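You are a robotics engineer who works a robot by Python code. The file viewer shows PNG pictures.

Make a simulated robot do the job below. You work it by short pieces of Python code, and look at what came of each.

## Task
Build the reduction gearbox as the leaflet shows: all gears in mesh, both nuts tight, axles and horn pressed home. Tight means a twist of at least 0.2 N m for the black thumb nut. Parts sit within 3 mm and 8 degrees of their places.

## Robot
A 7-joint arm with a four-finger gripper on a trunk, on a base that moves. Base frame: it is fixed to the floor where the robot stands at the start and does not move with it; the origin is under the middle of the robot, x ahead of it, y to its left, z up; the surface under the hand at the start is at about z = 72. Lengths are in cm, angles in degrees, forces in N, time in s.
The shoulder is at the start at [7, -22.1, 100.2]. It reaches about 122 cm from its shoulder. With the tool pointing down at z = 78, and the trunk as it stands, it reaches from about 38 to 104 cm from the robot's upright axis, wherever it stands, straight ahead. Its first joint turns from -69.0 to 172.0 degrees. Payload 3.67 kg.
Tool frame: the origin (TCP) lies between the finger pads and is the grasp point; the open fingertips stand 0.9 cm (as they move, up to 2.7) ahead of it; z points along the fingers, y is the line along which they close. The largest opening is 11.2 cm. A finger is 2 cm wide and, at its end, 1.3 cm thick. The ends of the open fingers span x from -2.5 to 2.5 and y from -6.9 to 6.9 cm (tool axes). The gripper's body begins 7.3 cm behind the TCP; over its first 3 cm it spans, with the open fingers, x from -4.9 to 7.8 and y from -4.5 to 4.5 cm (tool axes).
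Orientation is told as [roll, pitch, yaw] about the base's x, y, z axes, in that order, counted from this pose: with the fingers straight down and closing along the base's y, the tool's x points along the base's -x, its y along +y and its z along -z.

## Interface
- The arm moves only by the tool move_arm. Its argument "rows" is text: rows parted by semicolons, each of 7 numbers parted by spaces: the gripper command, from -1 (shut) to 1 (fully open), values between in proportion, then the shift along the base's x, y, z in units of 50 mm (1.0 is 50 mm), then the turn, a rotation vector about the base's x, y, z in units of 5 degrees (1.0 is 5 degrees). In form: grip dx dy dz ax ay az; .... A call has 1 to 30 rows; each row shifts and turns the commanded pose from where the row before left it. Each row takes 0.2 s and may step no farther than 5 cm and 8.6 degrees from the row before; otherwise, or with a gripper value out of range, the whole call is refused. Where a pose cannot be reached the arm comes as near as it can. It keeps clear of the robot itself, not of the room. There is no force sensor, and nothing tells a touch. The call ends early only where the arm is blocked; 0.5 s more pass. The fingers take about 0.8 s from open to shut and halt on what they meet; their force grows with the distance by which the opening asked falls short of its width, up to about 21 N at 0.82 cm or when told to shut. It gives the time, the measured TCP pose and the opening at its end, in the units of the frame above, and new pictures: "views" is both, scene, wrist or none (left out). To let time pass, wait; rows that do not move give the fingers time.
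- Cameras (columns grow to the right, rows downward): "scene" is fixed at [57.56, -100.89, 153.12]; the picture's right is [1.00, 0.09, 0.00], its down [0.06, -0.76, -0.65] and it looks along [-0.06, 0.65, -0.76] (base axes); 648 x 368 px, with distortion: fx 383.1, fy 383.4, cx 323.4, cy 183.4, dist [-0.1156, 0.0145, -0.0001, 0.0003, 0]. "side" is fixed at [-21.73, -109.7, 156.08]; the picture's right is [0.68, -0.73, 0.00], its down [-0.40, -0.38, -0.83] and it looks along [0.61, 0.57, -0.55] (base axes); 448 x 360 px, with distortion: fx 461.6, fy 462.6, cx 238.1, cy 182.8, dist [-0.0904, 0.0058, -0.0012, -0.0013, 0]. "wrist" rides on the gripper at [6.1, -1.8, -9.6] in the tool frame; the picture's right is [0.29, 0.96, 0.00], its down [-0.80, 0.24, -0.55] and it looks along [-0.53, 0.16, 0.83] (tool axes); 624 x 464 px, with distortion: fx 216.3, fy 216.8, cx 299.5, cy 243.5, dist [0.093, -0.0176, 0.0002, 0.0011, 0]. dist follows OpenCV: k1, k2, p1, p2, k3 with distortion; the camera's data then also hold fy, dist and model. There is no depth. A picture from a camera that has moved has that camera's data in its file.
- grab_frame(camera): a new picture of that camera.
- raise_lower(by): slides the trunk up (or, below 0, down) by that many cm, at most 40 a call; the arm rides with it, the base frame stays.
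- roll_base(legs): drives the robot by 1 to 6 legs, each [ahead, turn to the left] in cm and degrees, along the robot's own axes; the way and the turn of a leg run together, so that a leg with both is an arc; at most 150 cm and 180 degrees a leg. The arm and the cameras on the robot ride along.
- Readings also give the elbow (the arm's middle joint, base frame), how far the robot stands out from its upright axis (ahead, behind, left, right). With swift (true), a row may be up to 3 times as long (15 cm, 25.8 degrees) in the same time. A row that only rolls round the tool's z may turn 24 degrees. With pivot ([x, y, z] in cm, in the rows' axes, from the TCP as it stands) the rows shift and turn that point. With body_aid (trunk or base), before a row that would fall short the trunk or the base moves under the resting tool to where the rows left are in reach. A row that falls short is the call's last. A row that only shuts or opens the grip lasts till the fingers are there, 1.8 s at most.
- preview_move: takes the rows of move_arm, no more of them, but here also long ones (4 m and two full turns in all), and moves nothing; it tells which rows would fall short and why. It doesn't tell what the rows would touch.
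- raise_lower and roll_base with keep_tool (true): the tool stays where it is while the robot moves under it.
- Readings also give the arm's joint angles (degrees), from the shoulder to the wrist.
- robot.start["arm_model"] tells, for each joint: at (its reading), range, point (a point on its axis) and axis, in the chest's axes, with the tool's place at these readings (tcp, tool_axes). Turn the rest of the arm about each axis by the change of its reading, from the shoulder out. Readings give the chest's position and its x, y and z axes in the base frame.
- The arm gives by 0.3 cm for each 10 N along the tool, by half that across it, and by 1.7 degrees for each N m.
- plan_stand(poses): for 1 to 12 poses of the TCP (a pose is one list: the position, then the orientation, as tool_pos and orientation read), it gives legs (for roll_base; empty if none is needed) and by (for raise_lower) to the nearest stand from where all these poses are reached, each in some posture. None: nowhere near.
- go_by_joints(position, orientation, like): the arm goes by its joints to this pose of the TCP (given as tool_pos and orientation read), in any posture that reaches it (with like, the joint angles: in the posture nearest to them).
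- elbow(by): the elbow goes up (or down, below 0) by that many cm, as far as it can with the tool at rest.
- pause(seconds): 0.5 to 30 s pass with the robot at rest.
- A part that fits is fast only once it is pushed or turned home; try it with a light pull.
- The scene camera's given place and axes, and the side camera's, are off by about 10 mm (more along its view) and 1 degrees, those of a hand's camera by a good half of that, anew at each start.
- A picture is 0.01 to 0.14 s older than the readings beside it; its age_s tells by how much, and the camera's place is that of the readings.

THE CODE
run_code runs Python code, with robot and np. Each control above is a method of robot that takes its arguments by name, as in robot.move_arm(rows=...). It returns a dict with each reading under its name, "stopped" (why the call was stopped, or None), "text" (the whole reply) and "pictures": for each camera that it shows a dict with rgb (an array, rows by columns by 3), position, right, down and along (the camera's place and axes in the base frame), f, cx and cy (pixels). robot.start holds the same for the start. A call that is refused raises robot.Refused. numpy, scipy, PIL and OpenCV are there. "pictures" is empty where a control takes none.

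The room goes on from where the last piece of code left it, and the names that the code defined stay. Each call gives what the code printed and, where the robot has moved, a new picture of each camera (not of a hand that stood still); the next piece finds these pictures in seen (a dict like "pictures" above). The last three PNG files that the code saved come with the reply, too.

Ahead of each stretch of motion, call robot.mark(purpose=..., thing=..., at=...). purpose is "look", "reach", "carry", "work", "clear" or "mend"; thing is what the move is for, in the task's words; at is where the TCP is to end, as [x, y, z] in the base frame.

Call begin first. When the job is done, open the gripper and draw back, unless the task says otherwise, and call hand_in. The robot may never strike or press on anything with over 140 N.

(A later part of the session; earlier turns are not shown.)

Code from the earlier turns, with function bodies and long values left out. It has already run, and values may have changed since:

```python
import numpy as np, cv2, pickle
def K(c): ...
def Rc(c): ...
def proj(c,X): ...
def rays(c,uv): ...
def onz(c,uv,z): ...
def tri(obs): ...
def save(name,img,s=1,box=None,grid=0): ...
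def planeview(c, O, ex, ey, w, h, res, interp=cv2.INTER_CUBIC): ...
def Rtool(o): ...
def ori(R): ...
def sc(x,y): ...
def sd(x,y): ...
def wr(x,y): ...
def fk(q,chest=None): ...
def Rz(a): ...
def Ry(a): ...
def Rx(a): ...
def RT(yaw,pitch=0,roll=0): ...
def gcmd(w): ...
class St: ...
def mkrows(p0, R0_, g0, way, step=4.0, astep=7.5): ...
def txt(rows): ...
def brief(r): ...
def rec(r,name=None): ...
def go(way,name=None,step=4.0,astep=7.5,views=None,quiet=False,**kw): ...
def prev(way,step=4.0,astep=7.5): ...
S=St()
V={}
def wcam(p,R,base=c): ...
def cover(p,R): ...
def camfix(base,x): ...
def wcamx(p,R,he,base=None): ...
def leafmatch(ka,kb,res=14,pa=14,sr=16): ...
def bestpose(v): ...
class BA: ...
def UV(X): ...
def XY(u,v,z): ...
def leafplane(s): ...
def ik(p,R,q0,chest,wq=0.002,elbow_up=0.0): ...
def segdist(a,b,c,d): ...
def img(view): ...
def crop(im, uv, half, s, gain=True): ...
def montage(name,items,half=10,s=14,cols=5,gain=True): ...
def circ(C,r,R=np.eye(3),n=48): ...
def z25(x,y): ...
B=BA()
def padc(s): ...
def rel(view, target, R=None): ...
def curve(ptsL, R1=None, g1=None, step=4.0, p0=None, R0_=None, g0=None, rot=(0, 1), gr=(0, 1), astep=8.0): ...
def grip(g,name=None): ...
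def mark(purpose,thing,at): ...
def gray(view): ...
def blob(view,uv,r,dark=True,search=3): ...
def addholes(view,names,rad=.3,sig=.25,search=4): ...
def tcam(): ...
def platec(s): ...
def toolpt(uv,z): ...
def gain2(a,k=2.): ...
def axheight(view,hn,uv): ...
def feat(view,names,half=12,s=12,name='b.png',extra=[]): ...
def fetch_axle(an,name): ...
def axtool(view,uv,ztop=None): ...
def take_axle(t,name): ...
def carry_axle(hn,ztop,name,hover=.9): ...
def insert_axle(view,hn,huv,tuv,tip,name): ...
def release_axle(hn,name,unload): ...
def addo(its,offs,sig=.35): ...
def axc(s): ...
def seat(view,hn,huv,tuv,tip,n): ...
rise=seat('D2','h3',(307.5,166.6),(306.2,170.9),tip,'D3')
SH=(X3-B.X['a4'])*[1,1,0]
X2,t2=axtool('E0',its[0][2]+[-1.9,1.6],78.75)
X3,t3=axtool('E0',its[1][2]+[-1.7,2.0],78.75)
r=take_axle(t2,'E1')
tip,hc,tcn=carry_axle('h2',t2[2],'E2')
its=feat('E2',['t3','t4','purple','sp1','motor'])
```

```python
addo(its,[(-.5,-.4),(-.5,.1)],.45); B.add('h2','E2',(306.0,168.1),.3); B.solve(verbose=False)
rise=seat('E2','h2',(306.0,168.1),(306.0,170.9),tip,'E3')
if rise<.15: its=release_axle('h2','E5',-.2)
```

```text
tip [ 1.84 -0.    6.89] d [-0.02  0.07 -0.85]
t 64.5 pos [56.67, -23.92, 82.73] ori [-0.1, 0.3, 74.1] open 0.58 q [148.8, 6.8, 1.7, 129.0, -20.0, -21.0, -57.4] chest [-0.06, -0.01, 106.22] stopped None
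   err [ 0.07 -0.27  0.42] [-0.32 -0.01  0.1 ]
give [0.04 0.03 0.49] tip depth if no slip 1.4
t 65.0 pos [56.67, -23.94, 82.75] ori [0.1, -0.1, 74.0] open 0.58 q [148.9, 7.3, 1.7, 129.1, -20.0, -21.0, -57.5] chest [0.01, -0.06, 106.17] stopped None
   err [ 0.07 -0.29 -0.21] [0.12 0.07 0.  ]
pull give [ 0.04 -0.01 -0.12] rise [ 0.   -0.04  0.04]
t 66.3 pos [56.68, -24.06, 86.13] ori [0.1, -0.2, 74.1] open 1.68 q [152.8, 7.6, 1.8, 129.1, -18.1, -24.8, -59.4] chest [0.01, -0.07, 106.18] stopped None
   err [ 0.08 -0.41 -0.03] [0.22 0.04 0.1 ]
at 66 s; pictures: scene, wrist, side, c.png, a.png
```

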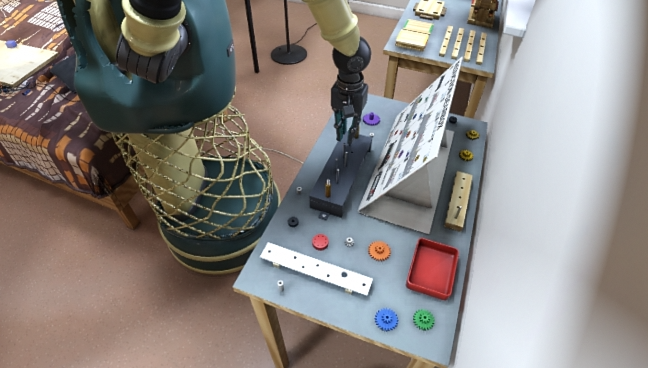

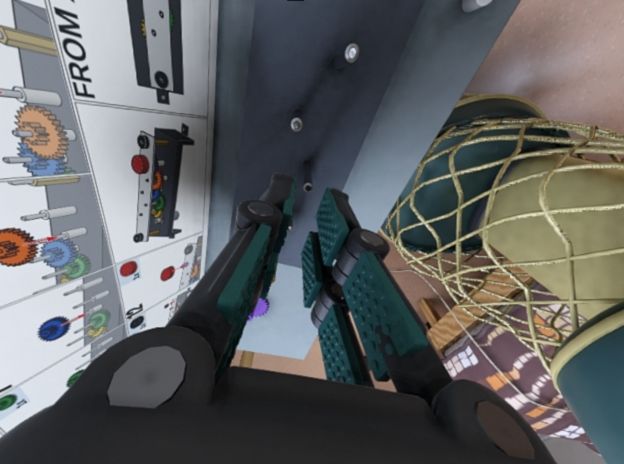

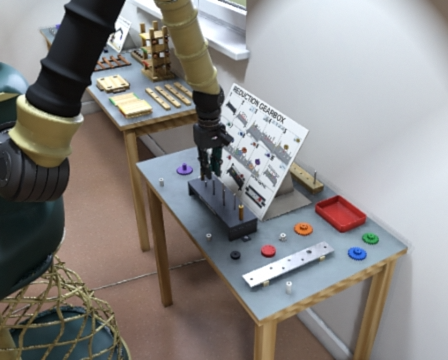

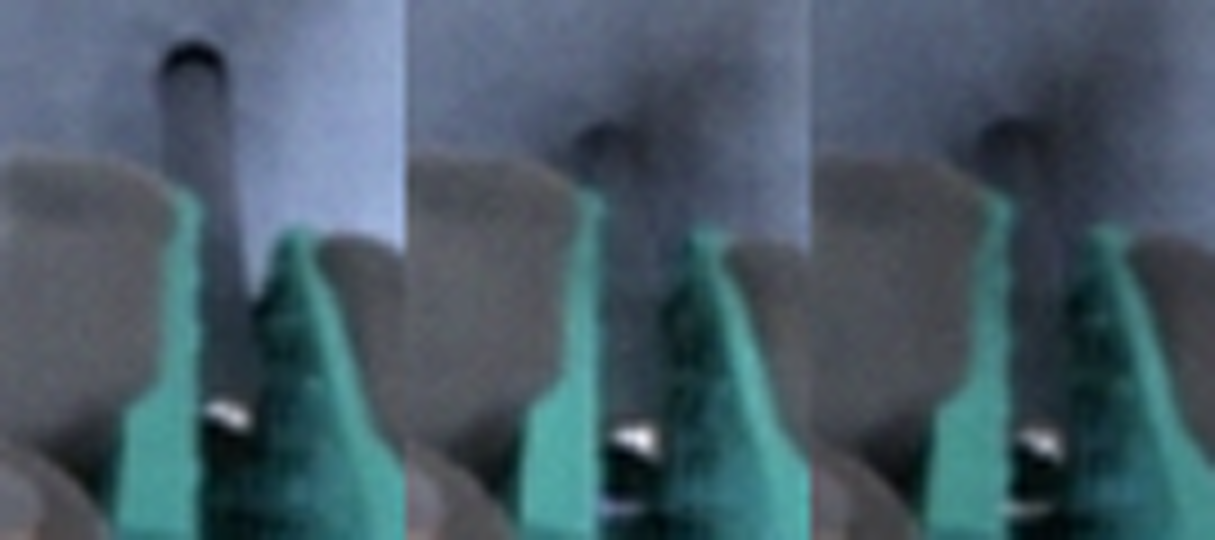

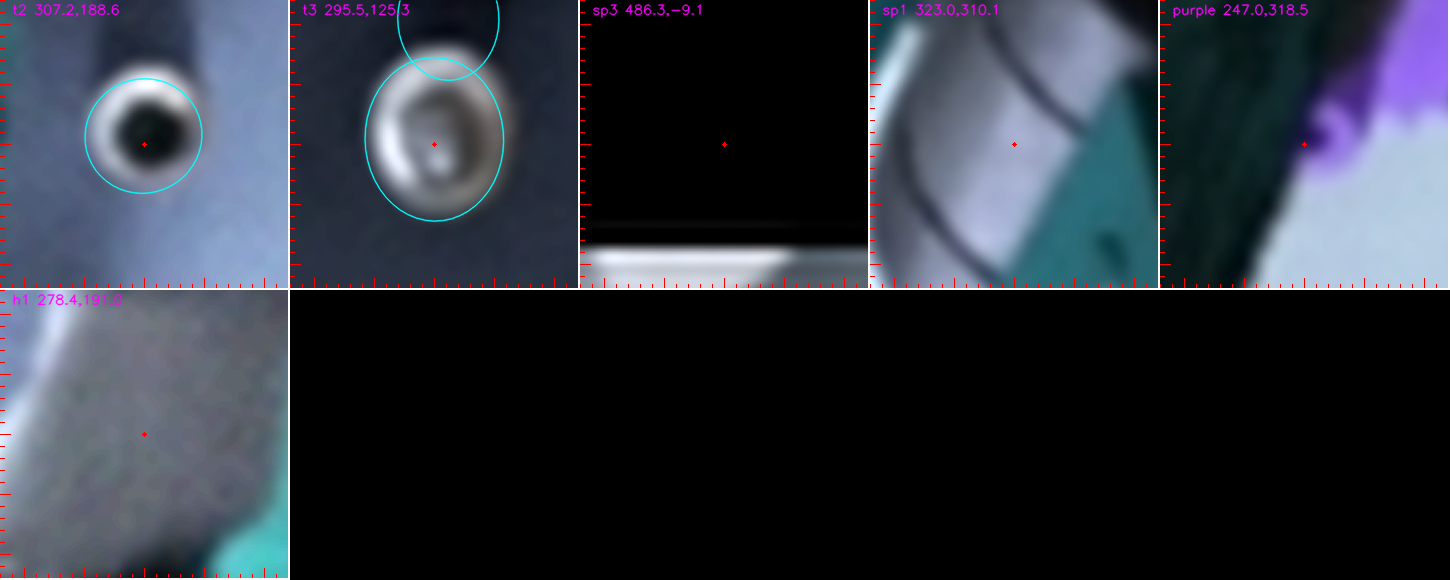

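```python
B.X['t2']=B.X['h2']+[0,0,5.35]
addo(its,[(.5,-.8),(.6,-.75)]); B.solve(verbose=False); print([(k,round(B.X[k][2]-B.par['zp'],2)) for k in('t2','t3','t4','t5')])
SH=(X3-B.X['a5'])*[1,1,0]
ERR_AX=np.array([0.12,-0.26,-0.08])-SH
its=fetch_axle('a5','F0')
```

```text
[('t2', np.float64(5.3)), ('t3', np.float64(5.38)), ('t4', np.float64(5.35)), ('t5', np.float64(5.31))]
t 70.8 pos [86.77, -39.77, 79.37] ori [0.0, -0.2, 74.1] open 1.58 q [125.5, 19.2, 4.2, 79.2, -19.6, -46.9, -73.8] chest [0.01, -0.06, 106.18] stopped None
   err [ 0.22 -0.29 -0.21] [ 0.19 -0.05  0.1 ]
at 71 s; pictures: scene, wrist, side, a.png
```

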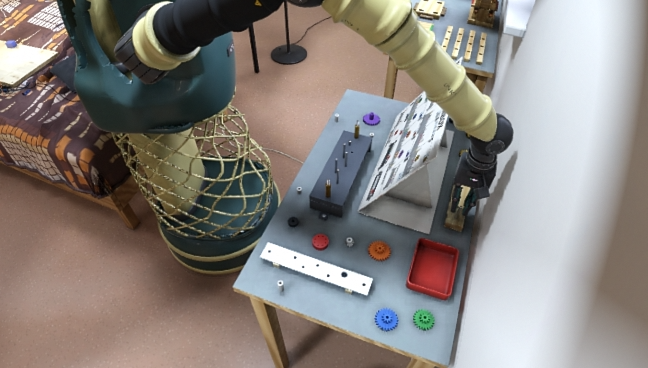

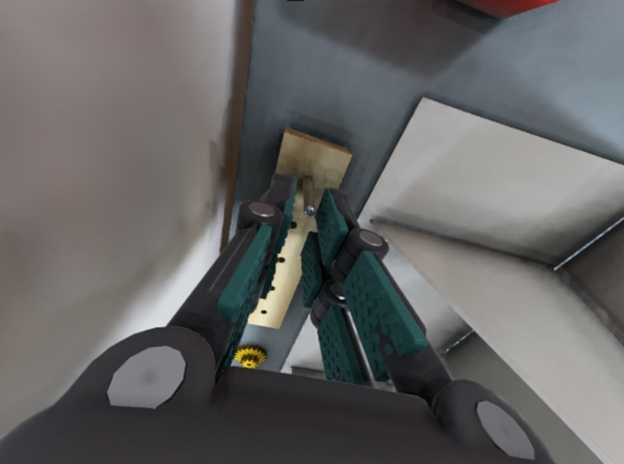

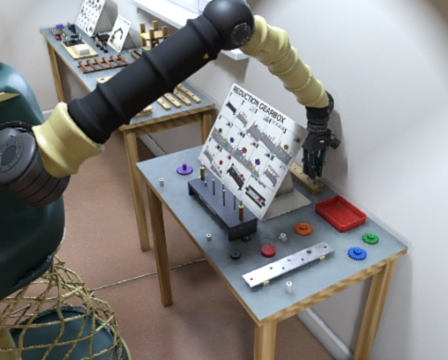

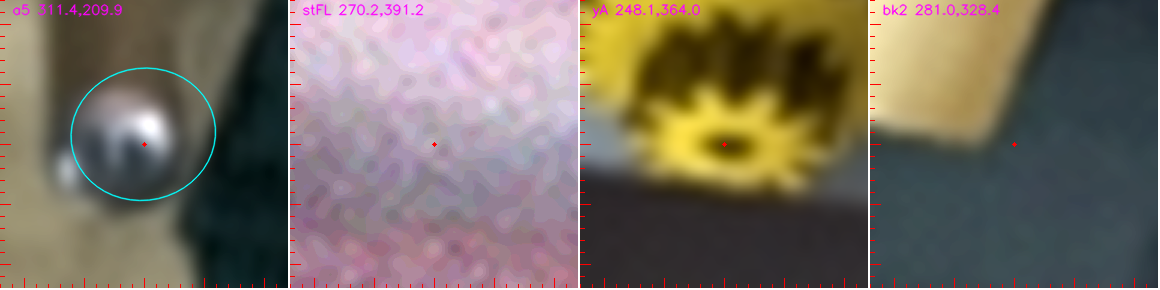

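```python
X2,t2=axtool('F0',its[0][2]+[-1.9,1.3],78.75); print(t2.round(2))
r=take_axle(t2,'F1'); assert .5<r['opening']<.7
ERR_PL=np.array([0.04,-0.3,-0.03])
tip,hc,tcn=carry_axle('h1',t2[2],'F2')
its=feat('F2',['t2','t3','purple','sp1','motor'])
```

```text
[1.68 0.08 0.66]
t 71.8 pos [86.59, -39.63, 79.55] ori [-0.1, -0.3, 74.1] open 0.61 q [125.6, 19.1, 4.2, 79.4, -19.6, -46.8, -73.7] chest [0.02, -0.07, 106.18] stopped None
t 76.5 pos [59.03, -21.72, 85.0] ori [0.0, 0.0, 74.0] open 0.61 q [149.8, 6.3, 4.3, 125.9, -18.1, -25.3, -57.0] chest [-0.02, -0.05, 106.21] stopped None
   err [ 0.14 -0.26 -0.05] [0. 0. 0.]
hole pred [307.7 167.8] tip pred [305.4 172.2]
at 76 s; pictures: scene, wrist, side, a.png, b.png
```

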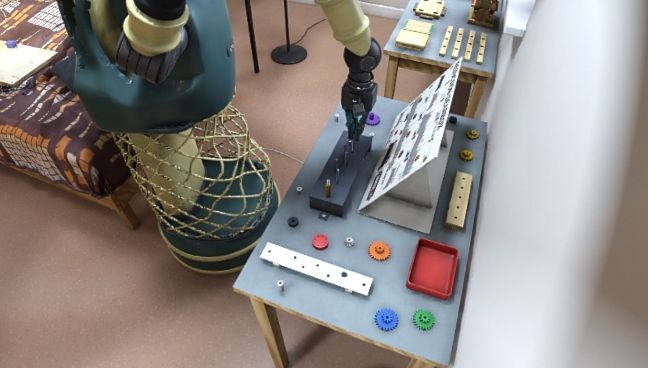

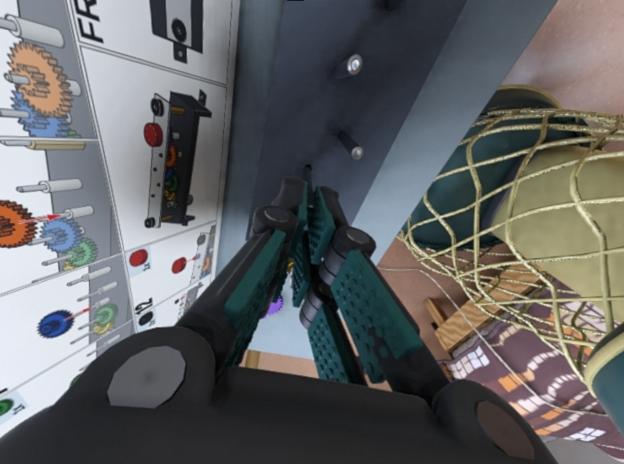

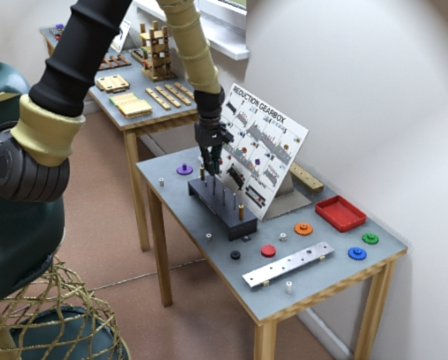

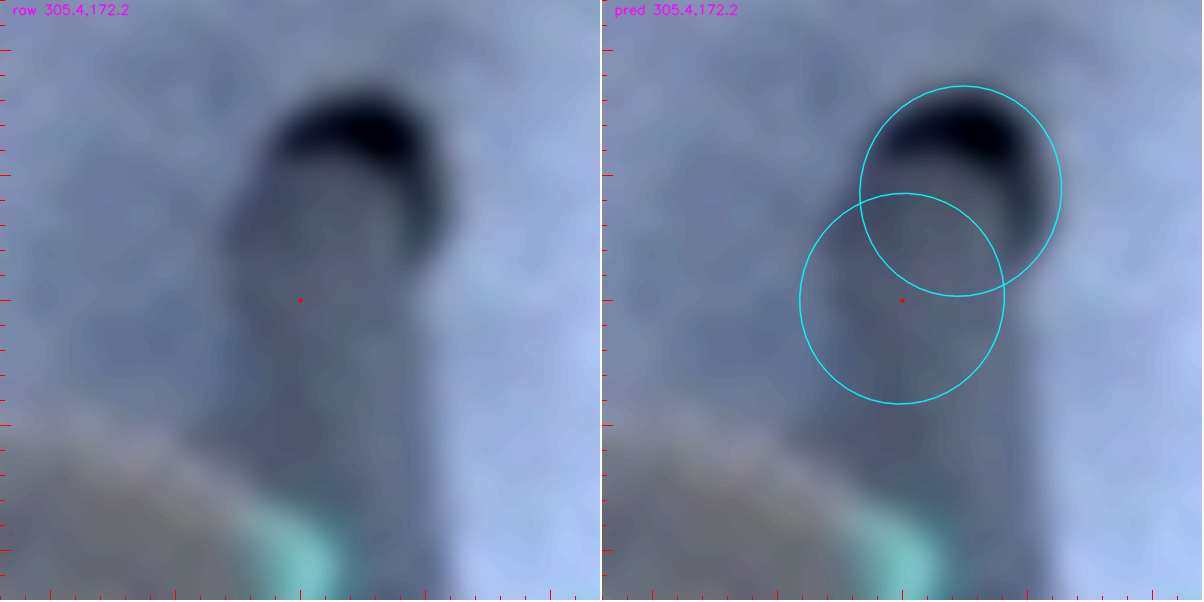

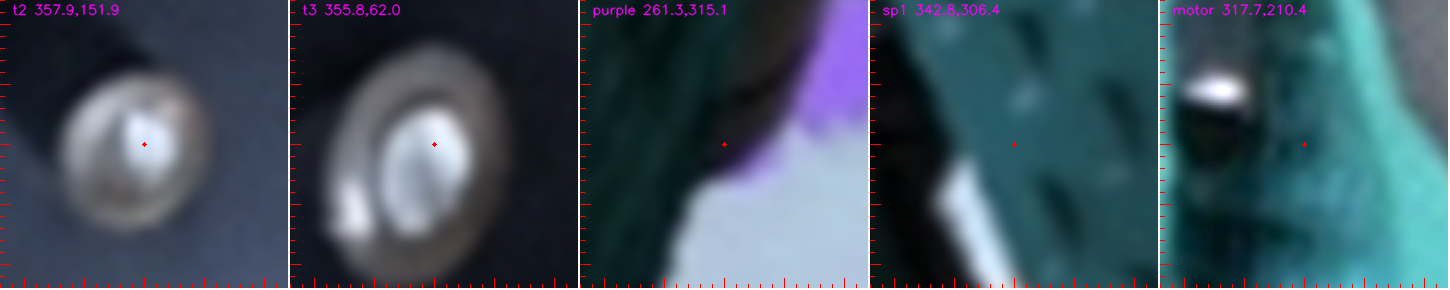

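```python
addo(its,[(-.5,.9),(-1.0,1.8)],.5); B.add('h1','F2',(307.5,168.0),.3); B.solve(verbose=False)
rise=seat('F2','h1',(307.5,168.0),(306.2,170.7),tip,'F3')
if rise<.15: its=release_axle('h1','F5',-.2)
```

```text
tip [1.86 0.   6.86] d [-0.13  0.09 -0.91]
t 78.4 pos [59.07, -21.6, 82.44] ori [-0.3, 0.5, 74.1] open 0.61 q [147.2, 5.0, 4.0, 126.1, -18.5, -22.2, -56.3] chest [-0.03, -0.02, 106.22] stopped None
   err [ 0.31 -0.24  0.2 ] [-0.56 -0.15  0.1 ]
give [0.07 0.12 0.28] tip depth if no slip 1.61
t 79.0 pos [58.98, -21.69, 82.63] ori [-0.1, 0.0, 74.1] open 0.61 q [147.3, 5.6, 4.0, 126.2, -18.5, -22.2, -56.5] chest [0.17, -0.05, 106.16] stopped None
   err [ 0.22 -0.33 -0.26] [-0.03 -0.1   0.1 ]
pull give [ 0.04  0.04 -0.28] rise [-0.03 -0.09  0.08]
t 80.3 pos [58.72, -21.73, 85.89] ori [-0.2, -0.2, 74.0] open 1.66 q [151.2, 6.0, 4.1, 126.4, -16.6, -25.8, -58.4] chest [0.14, -0.08, 106.16] stopped None
   err [-0.04 -0.37 -0.2 ] [ 0.14 -0.25 -0.  ]
at 80 s; pictures: scene, wrist, side, c.png, a.png
```

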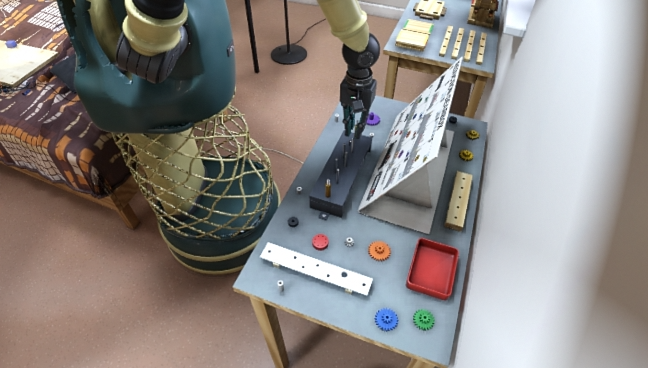

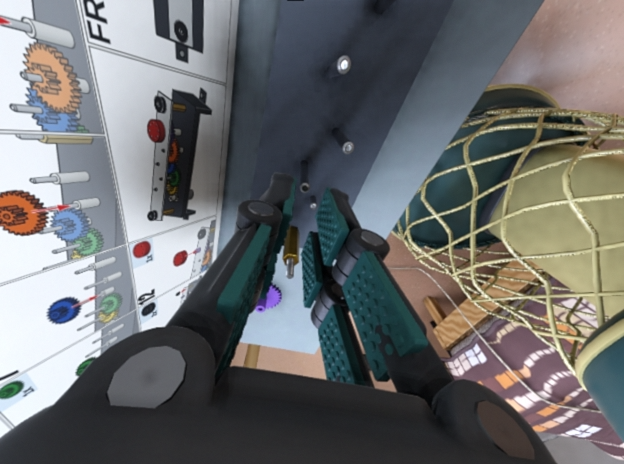

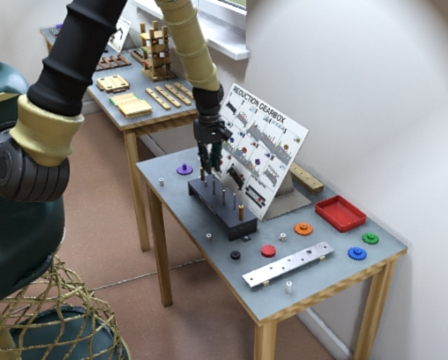

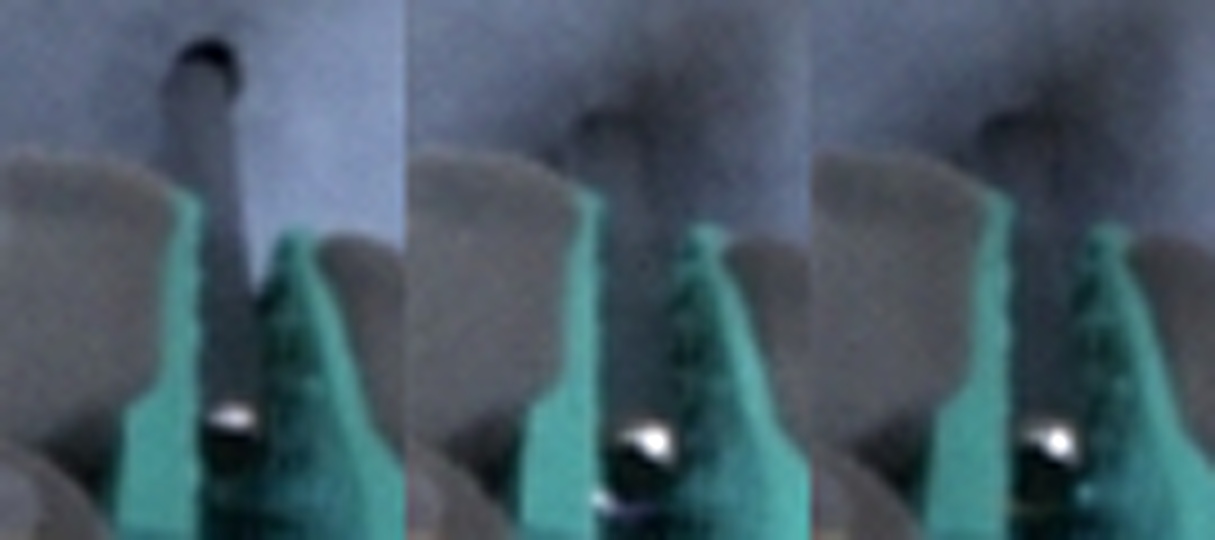

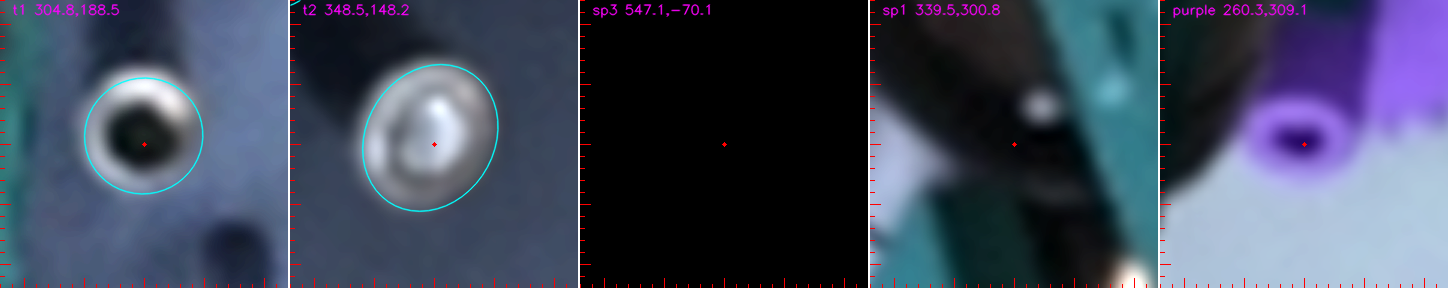

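```python
B.X['t1']=B.X['h1']+[0,0,5.35]
addo(its,[(-.25,-.5),(-.3,-.35),None,None,(-.4,-.4)]); B.solve(verbose=False); print([(k,round(B.X['t%d'%k][2]-B.par['zp'],2)) for k in range(1,6)])
B.X['studL']=XY(61.9,0,83.7)
its=[]
for k in('F5','D5','B8','B5','start'):
    c=B.cam(k); m=B.X['motor']; its.append(('motor',k,proj(c,m)[0],[proj(c,circ(m,.25)),proj(c,circ([*m[:2],B.par['zp']],.25))]))
for k in('F5','D5','B8','D2','start'):
    c=B.cam(k); m=B.X['studL']; its.append(('studL',k,proj(c,m)[0],[proj(c,circ(m,.3)),proj(c,circ([*m[:2],B.par['zp']+4.7],.3))]))
montage('a.png',its,half=12,s=12)
save('b.png',gain2(img('F5'),1.5),10,(270,170,340,290),grid=10)
```

```text
[(1, np.float64(5.31)), (2, np.float64(5.33)), (3, np.float64(5.34)), (4, np.float64(5.35)), (5, np.float64(5.32))]
at 80 s; pictures: a.png, b.png
```

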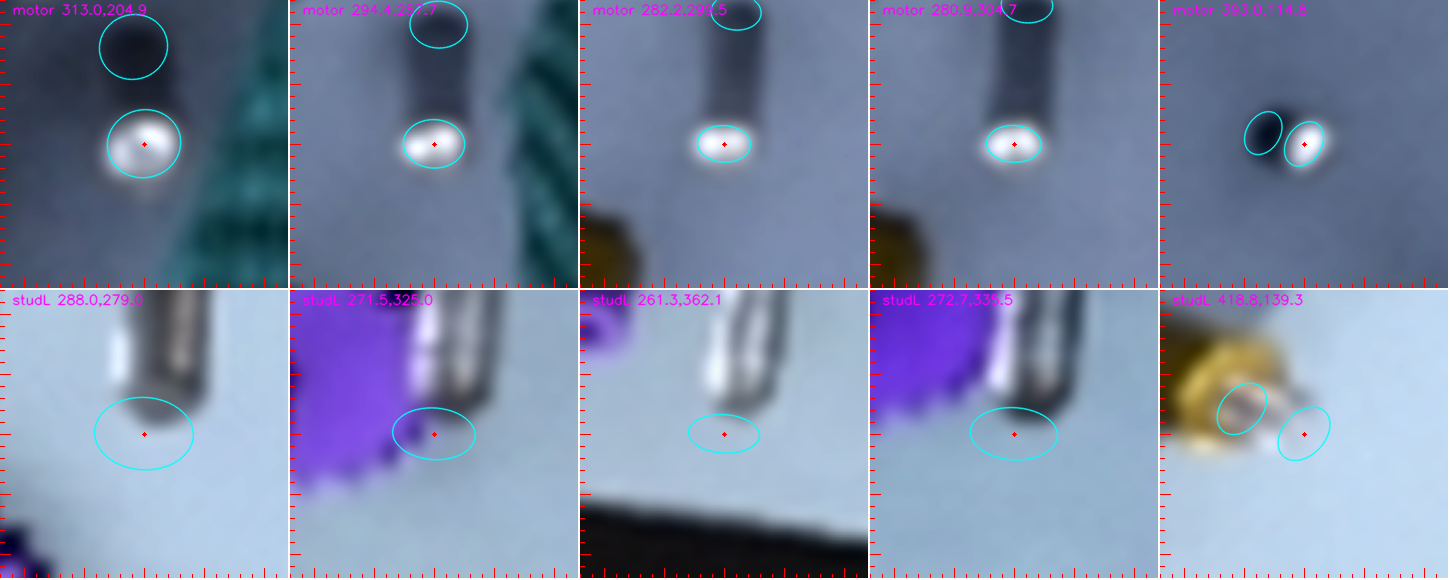

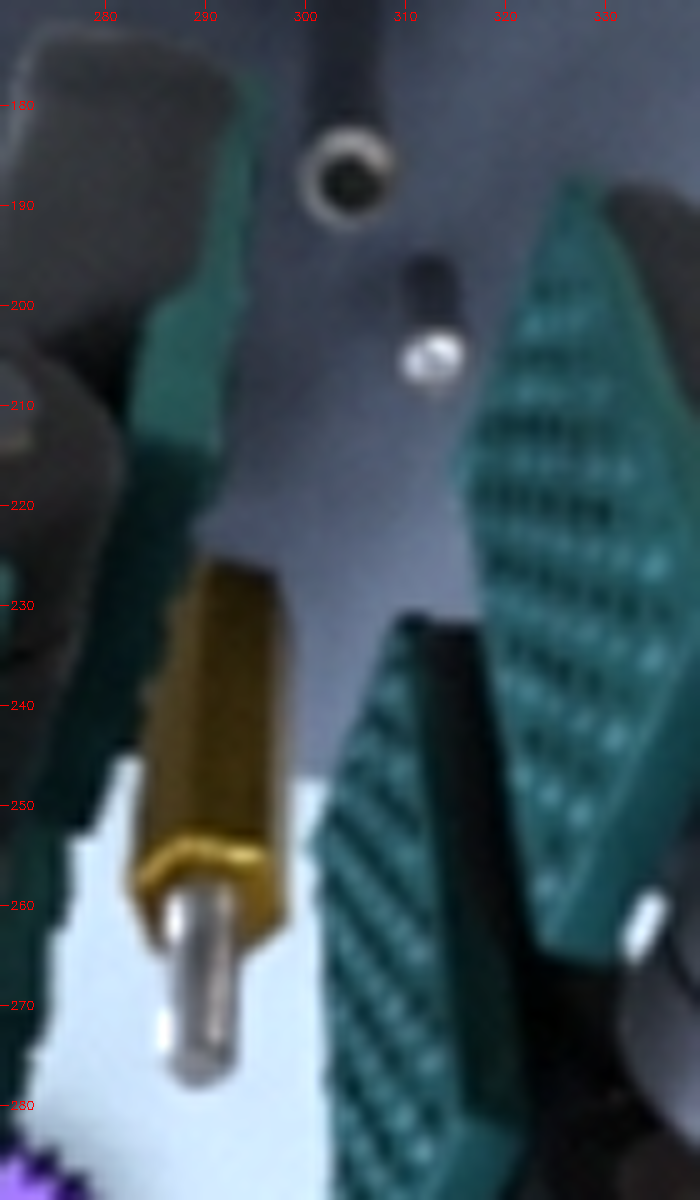

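```python
addo(its,[(-.1,.2),(-.15,0),(-.1,-.1),(-.15,0),(.1,-.1),(1.3,-3.0),(1.5,-2.6),(1.3,-2.5),(1.3,-2.4),None],.4)
B.obs=[o for o in B.obs if not(o[0]=='motor' and o[1]=='B1')]
B.add('studL','scene',sc(552,286),.8)
def studc(s): return np.array([s.X['studL'][2]-s.X['studR'][2]])/.02
B.extra.append(studc); B.solve(verbose=False); B.show('stud'); B.show('motor'); B.show('t'); print(B.par['zp'])
tiles=[]
for k in('A4','A3','A1','A0'):
    tc=tcam(); tc['rgb']=gain2(img(k),2)
    res=32; im=planeview(tc,[2.55,-6.5,-7],[0,1,0],[0,0,1],13,10.5,res).copy()
    for y in range(-6,7): cv2.line(im,(int((y+6.5)*res),0),(int((y+6.5)*res),im.shape[0]),(255,255,0) if y else (255,0,0),1); cv2.putText(im,str(y),(int((y+6.5)*res)+2,12),0,.4,(255,0,0))
    for z in range(-6,4): cv2.line(im,(0,int((z+7)*res)),(im.shape[1],int((z+7)*res)),(255,255,0),1); cv2.putText(im,str(z),(2,int((z+7)*res)-2),0,.4,(255,0,0))
    tiles.append(im)
save('a.png',np.vstack([np.hstack(tiles[:2]),np.hstack(tiles[2:])]),1.7)
def topview(view,C,z,half,res,grid=True):
    c=B.cam(view); c['rgb']=img(view); eu=XY(0,-1,0); ev=XY(-1,0,0)
    O=np.array([C[0],C[1],z])-half*eu-half*ev
    return planeview(c,O,eu,ev,2*half,2*half,res).copy()
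tl=[]
for n,k,dz in[('yA','A0',.8),('yB','A0',.8),('yA','A2',.8),('yB','A2',.8),('green','start',.8),('blue','start',.8),('orange','start',.8),('purple','A0',2.3),('pinion','start',1),('yA','D0',0)]:
    im=topview(k,B.X[n],B.X[n][2]-dz,3.5,42); cv2.putText(im,n+' '+k,(4,14),0,.5,(255,0,255)); 
    for rr in(1,2,3): cv2.circle(im,(147,147),42*rr,(255,0,0),1)
    tl.append(im)
save('b.png',np.vstack([np.hstack(tl[:5]),np.hstack(tl[5:])]))
B.show('y'); B.show('sp'); B.show('pi'); B.show('pu'); B.show('gr'); B.show('bl'); B.show('or')
```

```text
studL [ 59.39 -17.27  83.6 ] [0.03 0.12 0.11] uv [61.9 -0.2 83.6]
studR [ 53.06 -39.83  83.6 ] [0.04 0.03 0.11] uv [ 62.  -23.7  83.6]
motor [ 57.64 -20.67  78.78] [0.03 0.07 0.11] uv [61.1 -4.  78.8]
t1 [ 58.46 -23.45  82.46] [0.03 0.05 0.15] uv [62.7 -6.4 82.5]
t2 [ 56.18 -25.69  82.47] [0.03 0.04 0.12] uv [61.1 -9.2 82.5]
t3 [ 56.91 -29.    82.49] [0.02 0.03 0.1 ] uv [ 62.7 -12.2  82.5]
t4 [ 54.51 -31.67  82.49] [0.02 0.03 0.1 ] uv [ 61.1 -15.4  82.5]
t5 [ 55.15 -35.3   82.45] [0.02 0.03 0.09] uv [ 62.7 -18.7  82.5]
tableNL [55.67 14.4  71.71] [0.17 0.4  0.31] uv [49.5 29.2 71.7]
tableNR [ 33.25 -64.44  71.42] [0.11 0.13 0.23] uv [ 49.7 -52.8  71.4]
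77.14923972229096
yA [ 93.11 -16.4   73.62] [0.05 0.11 0.12] uv [94.   9.9 73.6]
yB [96.76 -6.6  73.36] [0.2  0.34 0.45] uv [94.8 20.3 73.4]
sp1 [52.84 -4.01 74.33] [0.06 0.15 0.16] uv [51.9 10.7 74.3]
sp2 [ 64.31 -10.28  72.68] [0.06 0.11 0.17] uv [64.7  7.8 72.7]
sp3 [ 44.87 -35.23  73.53] [0.05 0.04 0.1 ] uv [ 52.8 -21.5  73.5]
sp4 [ 44.58 -63.94  75.18] [0.1  0.13 0.22] uv [ 60.5 -49.2  75.2]
pinion [ 59.31 -50.25  73.71] [0.06 0.06 0.14] uv [ 70.9 -32.   73.7]
purple [64.12 -2.64 74.84] [0.06 0.1  0.11] uv [62.4 15.1 74.8]
green [ 76.55 -68.4   73.53] [0.09 0.08 0.15] uv [ 92.4 -44.6  73.5]
blue [ 68.43 -69.01  73.5 ] [0.08 0.08 0.14] uv [ 84.8 -47.5  73.5]
orange [ 66.74 -51.93  73.63] [0.07 0.07 0.15] uv [ 78.5 -31.5  73.6]
at 80 s; pictures: a.png, b.png
```

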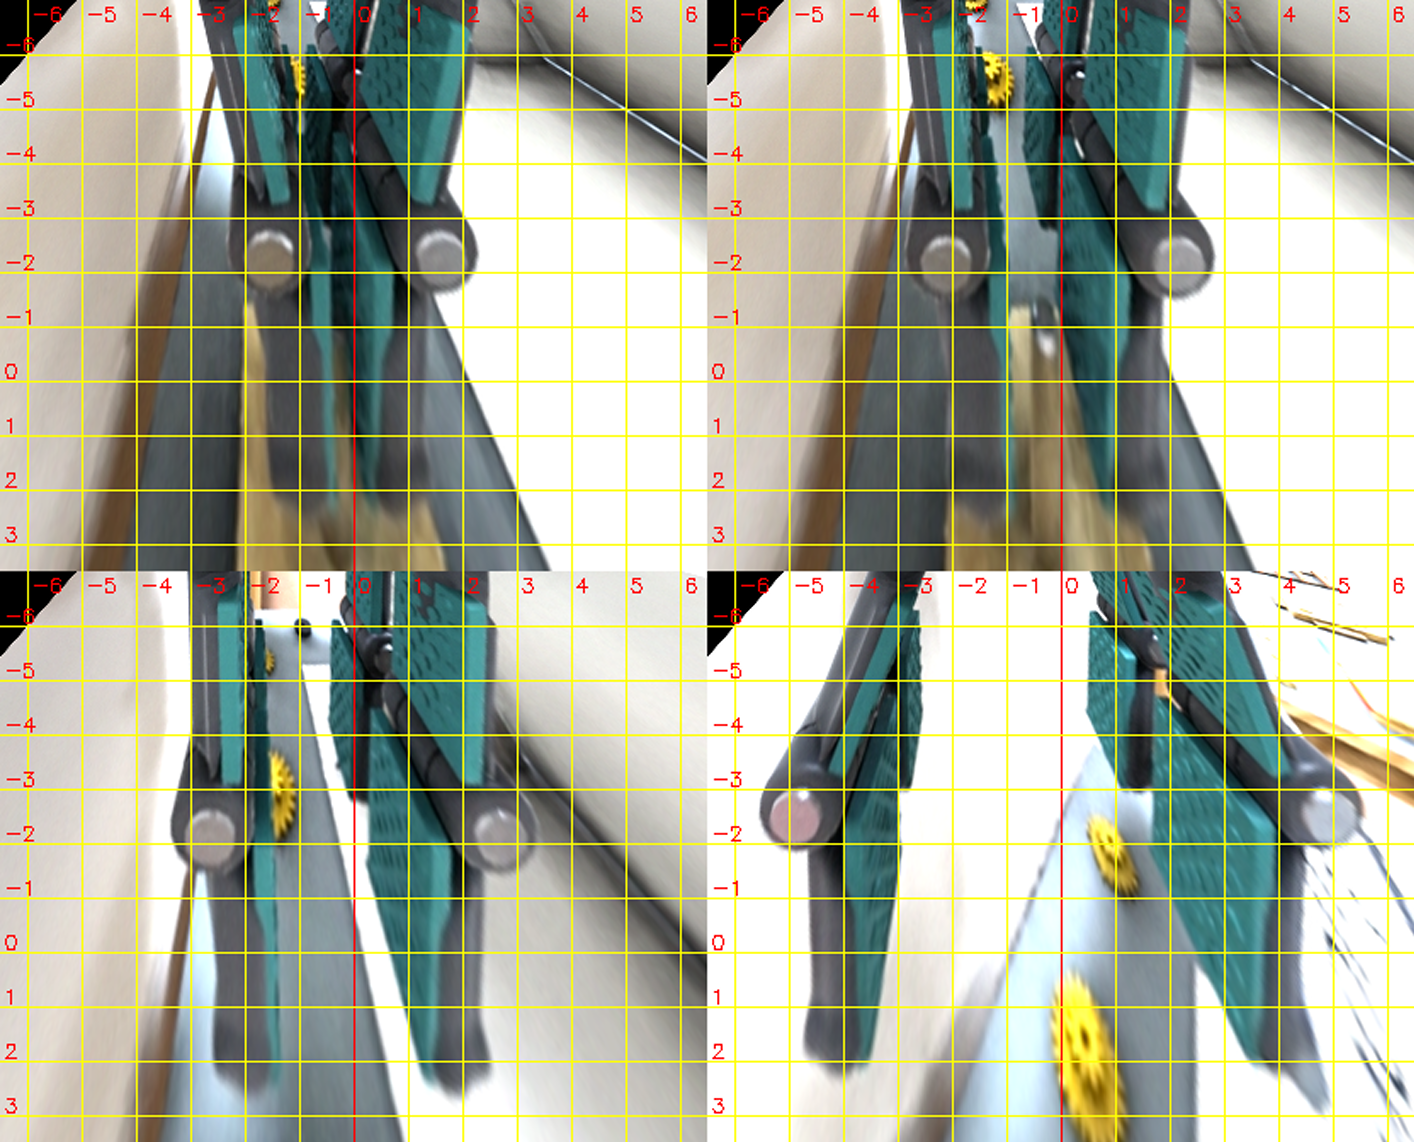

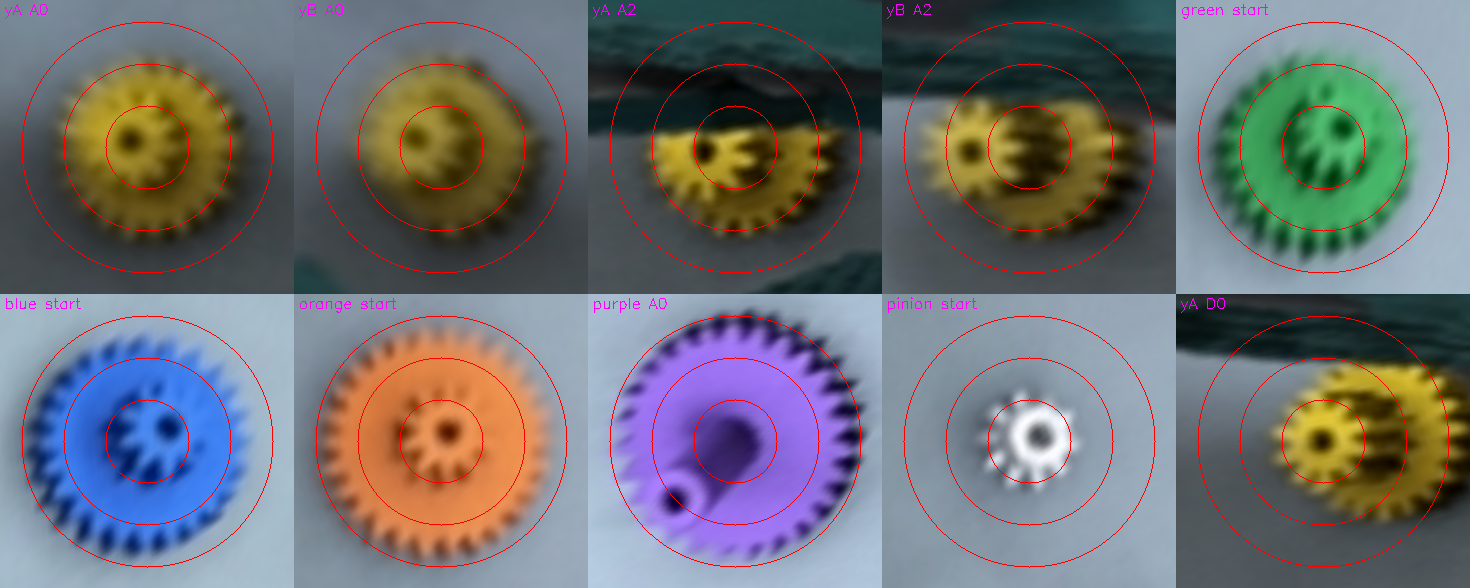

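```python
ZT=71.85
RP=RT(3); tg=np.array([*B.X['pinion'][:2],ZT+.95+2.68]); mark('reach','pinion',tg)
ERR=np.array([0.05,-0.25,-0.03])
u0,v0,z0=UV(S.p)
r=go(curve([XY(u0,v0-2,89),XY(64,-16,90.5),XY(68.5,-28,89),XY(70.6,-31.6,84)],R1=RP,g1=gcmd(2.6),rot=(.05,.95)),'G0',views='both')
its=feat('G0',['pinion','horn','nut1','orange','plate_big','plate_end','studR','cR1','cR2','sp3'])
save('a.png',img('G0'),2.3)
```

```text
t 83.1 pos [59.34, -50.07, 83.92] ori [-0.2, 0.1, 2.9] open 2.6 q [147.8, 15.3, -23.7, 116.1, 0.9, -28.5, -31.7] chest [-0.04, -0.06, 106.29] stopped None
   err [ 0.19 -0.23 -0.08] [-0.2   0.09 -0.1 ]
at 83 s; pictures: scene, wrist, side, b.png, a.png
```

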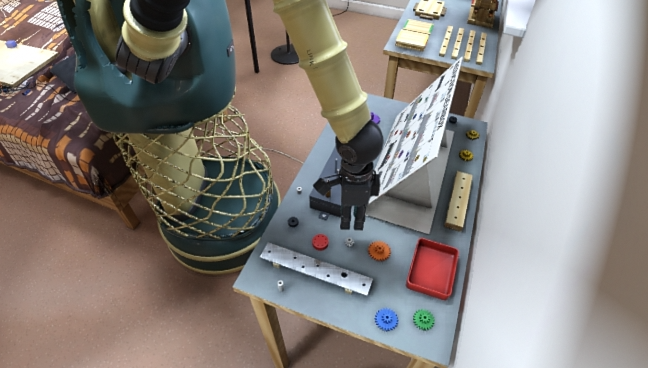

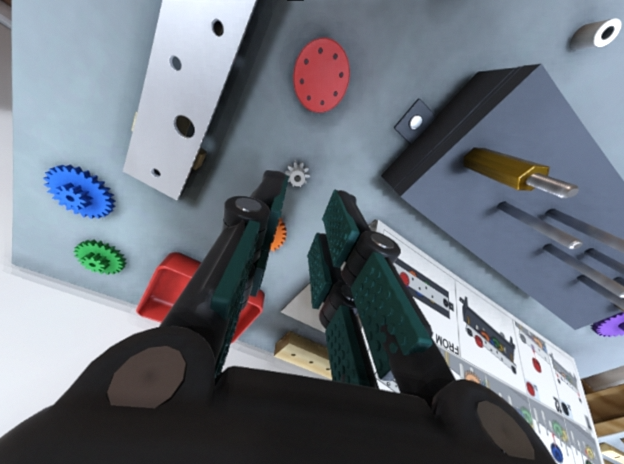

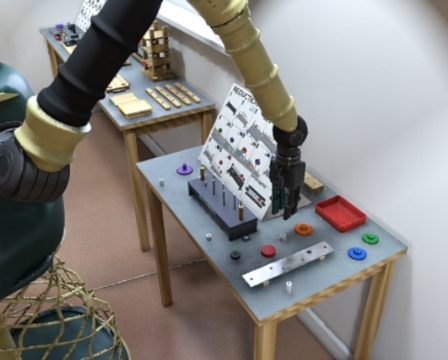

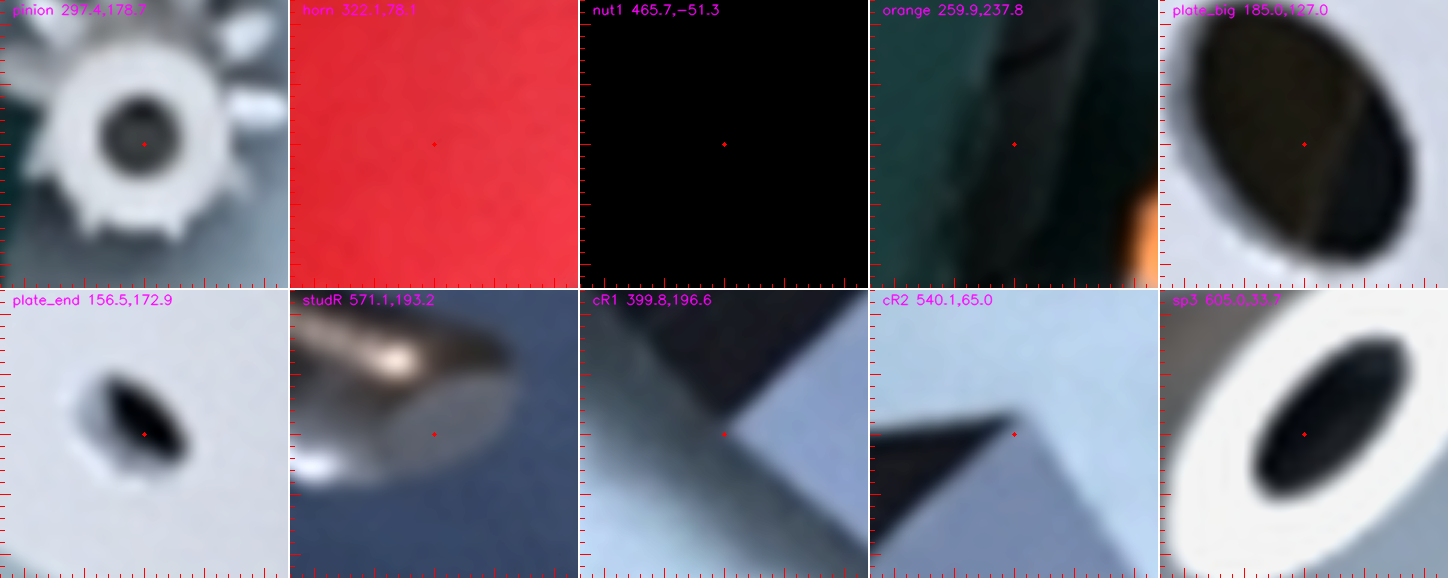

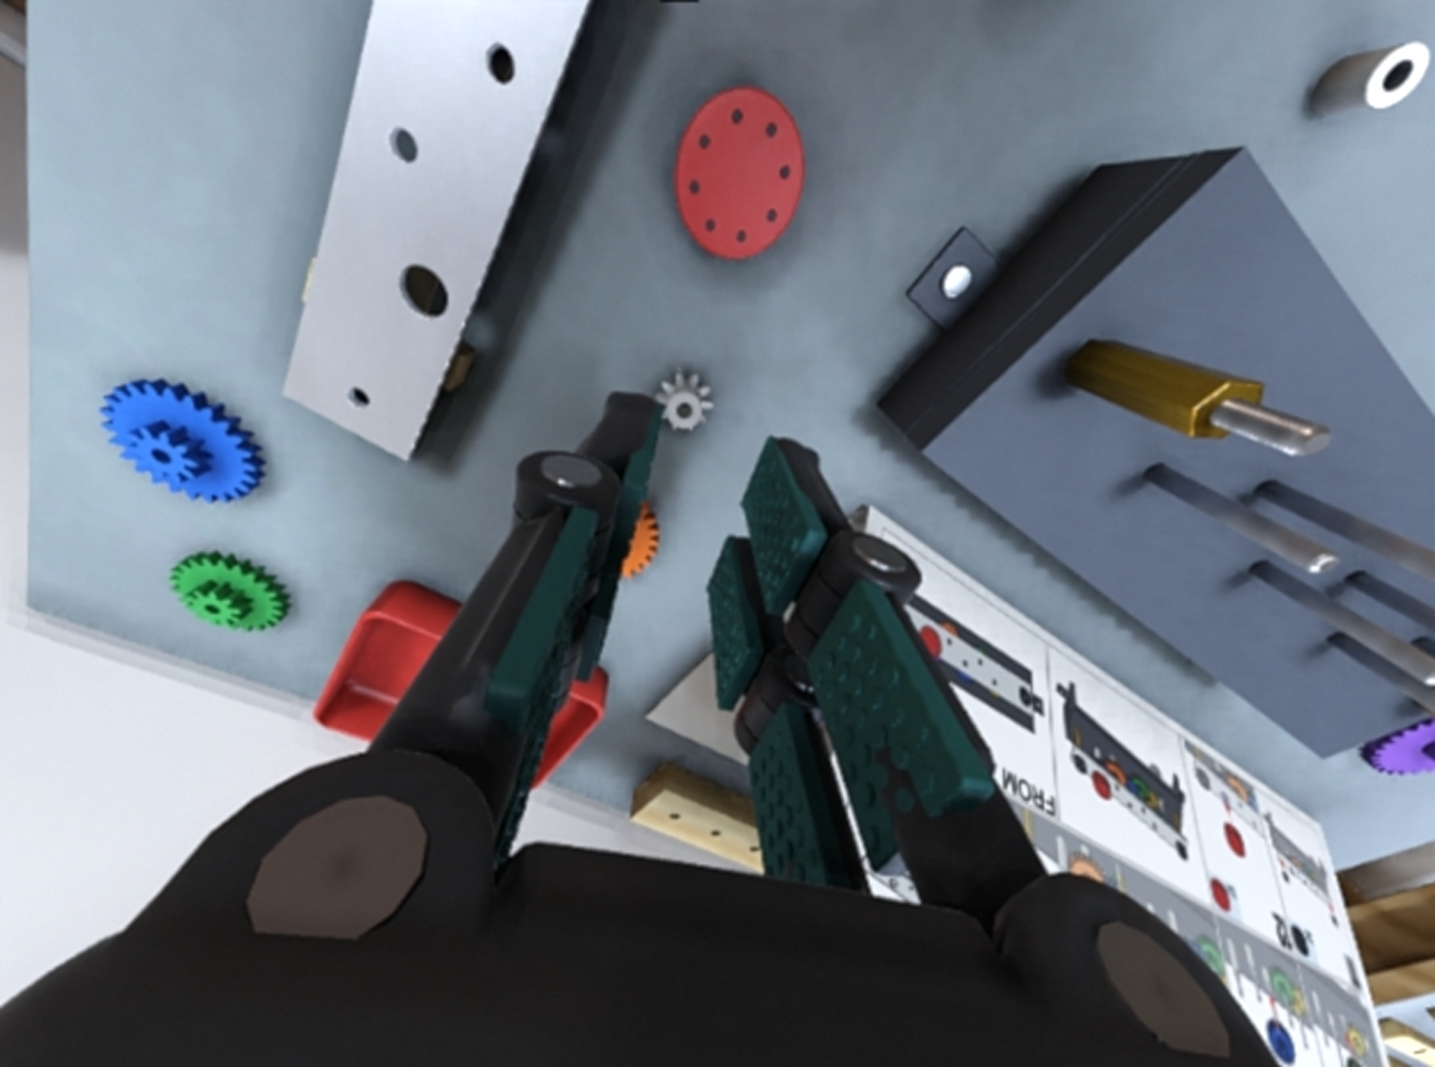

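```python
addo(its,[(-.4,-.7),None,None,None,(-.8,-.6),(-1.0,-.7),(1.2,-.9),(.3,-.3),(.9,-2.1),(2.3,-1.4)],.4)
def z23(x,y): return ((x+.5)/2.3-.5,(y+.5)/2.3-.5)
hs=np.array([z23(*p) for p in[(737,117),(771,129),(785,172),(771,215),(741,236),(710,225),(694,187),(704,141)]])
c=B.cam('G0'); hh=np.array([blob('G0',p,2.2)[0] for p in hs]); Xh=onz(c,hh,73.3); B.add('horn','G0',proj(c,Xh.mean(0))[0],.3); print('horn holes r',np.linalg.norm(Xh-Xh.mean(0),axis=1).round(2))
its2=[('blue','G0',z23(161,456)),('green','G0',z23(214,607)),('t5','G0',z23(1323,563)),('pinion','start',[o for o in B.obs if o[0]=='pinion' and o[1]=='start'][0][2])]
B.solve(verbose=False); c=B.cam('G0'); X=B.X['pinion']
montage('a.png',its2+[('pinion','G0',proj(c,X)[0],[proj(c,circ(X,.7)),proj(c,circ(X,.26)),proj(c,circ(X-[0,0,1],1.1))])],half=16,s=9)
print(B.he.round(3),B.par['zp']); B.show('pi'); B.show('horn'); B.show('plate'); B.show('stud'); B.show('sp')
```

```text
horn holes r [1.39 1.41 1.39 1.4  1.4  1.4  1.4  1.4 ]
[ 0.107 -0.004  0.316  0.971  0.023  0.107] 77.15404155915286
pinion [ 59.3  -50.27  73.69] [0.04 0.04 0.12] uv [ 70.9 -32.   73.7]
horn [ 52.24 -50.96  73.35] [0.04 0.04 0.15] uv [ 64.3 -34.6  73.3]
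plate_big [ 58.62 -59.79  73.71] [0.05 0.06 0.12] uv [ 72.8 -41.3  73.7]
plate_end [ 63.14 -61.9   73.75] [0.06 0.06 0.12] uv [ 77.8 -42.1  73.7]
plate_end2 [ 40.39 -55.46  73.81] [0.1  0.14 0.21] uv [ 54.1 -42.2  73.8]
studL [ 59.4  -17.23  83.57] [0.03 0.07 0.08] uv [61.8 -0.2 83.6]
studR [ 53.05 -39.83  83.57] [0.02 0.03 0.08] uv [ 62.  -23.7  83.6]
sp1 [52.85 -4.01 74.34] [0.06 0.15 0.15] uv [51.9 10.7 74.3]
sp2 [ 64.31 -10.28  72.68] [0.06 0.11 0.17] uv [64.7  7.8 72.7]
sp3 [ 44.87 -35.23  73.55] [0.04 0.03 0.09] uv [ 52.8 -21.5  73.6]
sp4 [ 44.59 -63.97  75.19] [0.1  0.12 0.21] uv [ 60.5 -49.2  75.2]
at 83 s; pictures: a.png
```

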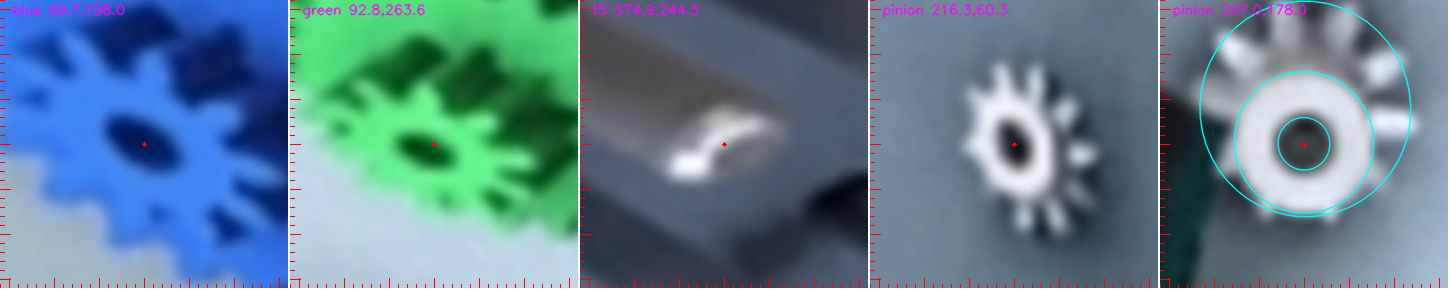

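```python
addo(its2,[(0,0),(-.8,.8),(1.3,1.1)],.5); B.solve(verbose=False)
tg=np.array([*B.X['pinion'][:2],ZT+.97+2.68]); pc=rel('G0',tg)
r=go([(pc+[0,0,1.8],None,gcmd(2.0),3.3),(pc,None,None,1.0)],'G1')
its=feat('G1',['pinion','cR1','cR2','plate_end','plate_big'])
save('a.png',gain2(img('G1'),1.3),8,(250,170,370,280),grid=10)
```

```text
t 84.7 pos [58.96, -50.35, 75.52] ori [-0.1, 0.2, 2.9] open 2.04 q [139.7, 18.8, -21.5, 115.2, 0.7, -21.0, -31.8] chest [-0.04, -0.04, 106.3] stopped None
   err [-0.13 -0.26 -0.05] [-0.11  0.19 -0.1 ]
at 85 s; pictures: scene, wrist, side, b.png, a.png
```

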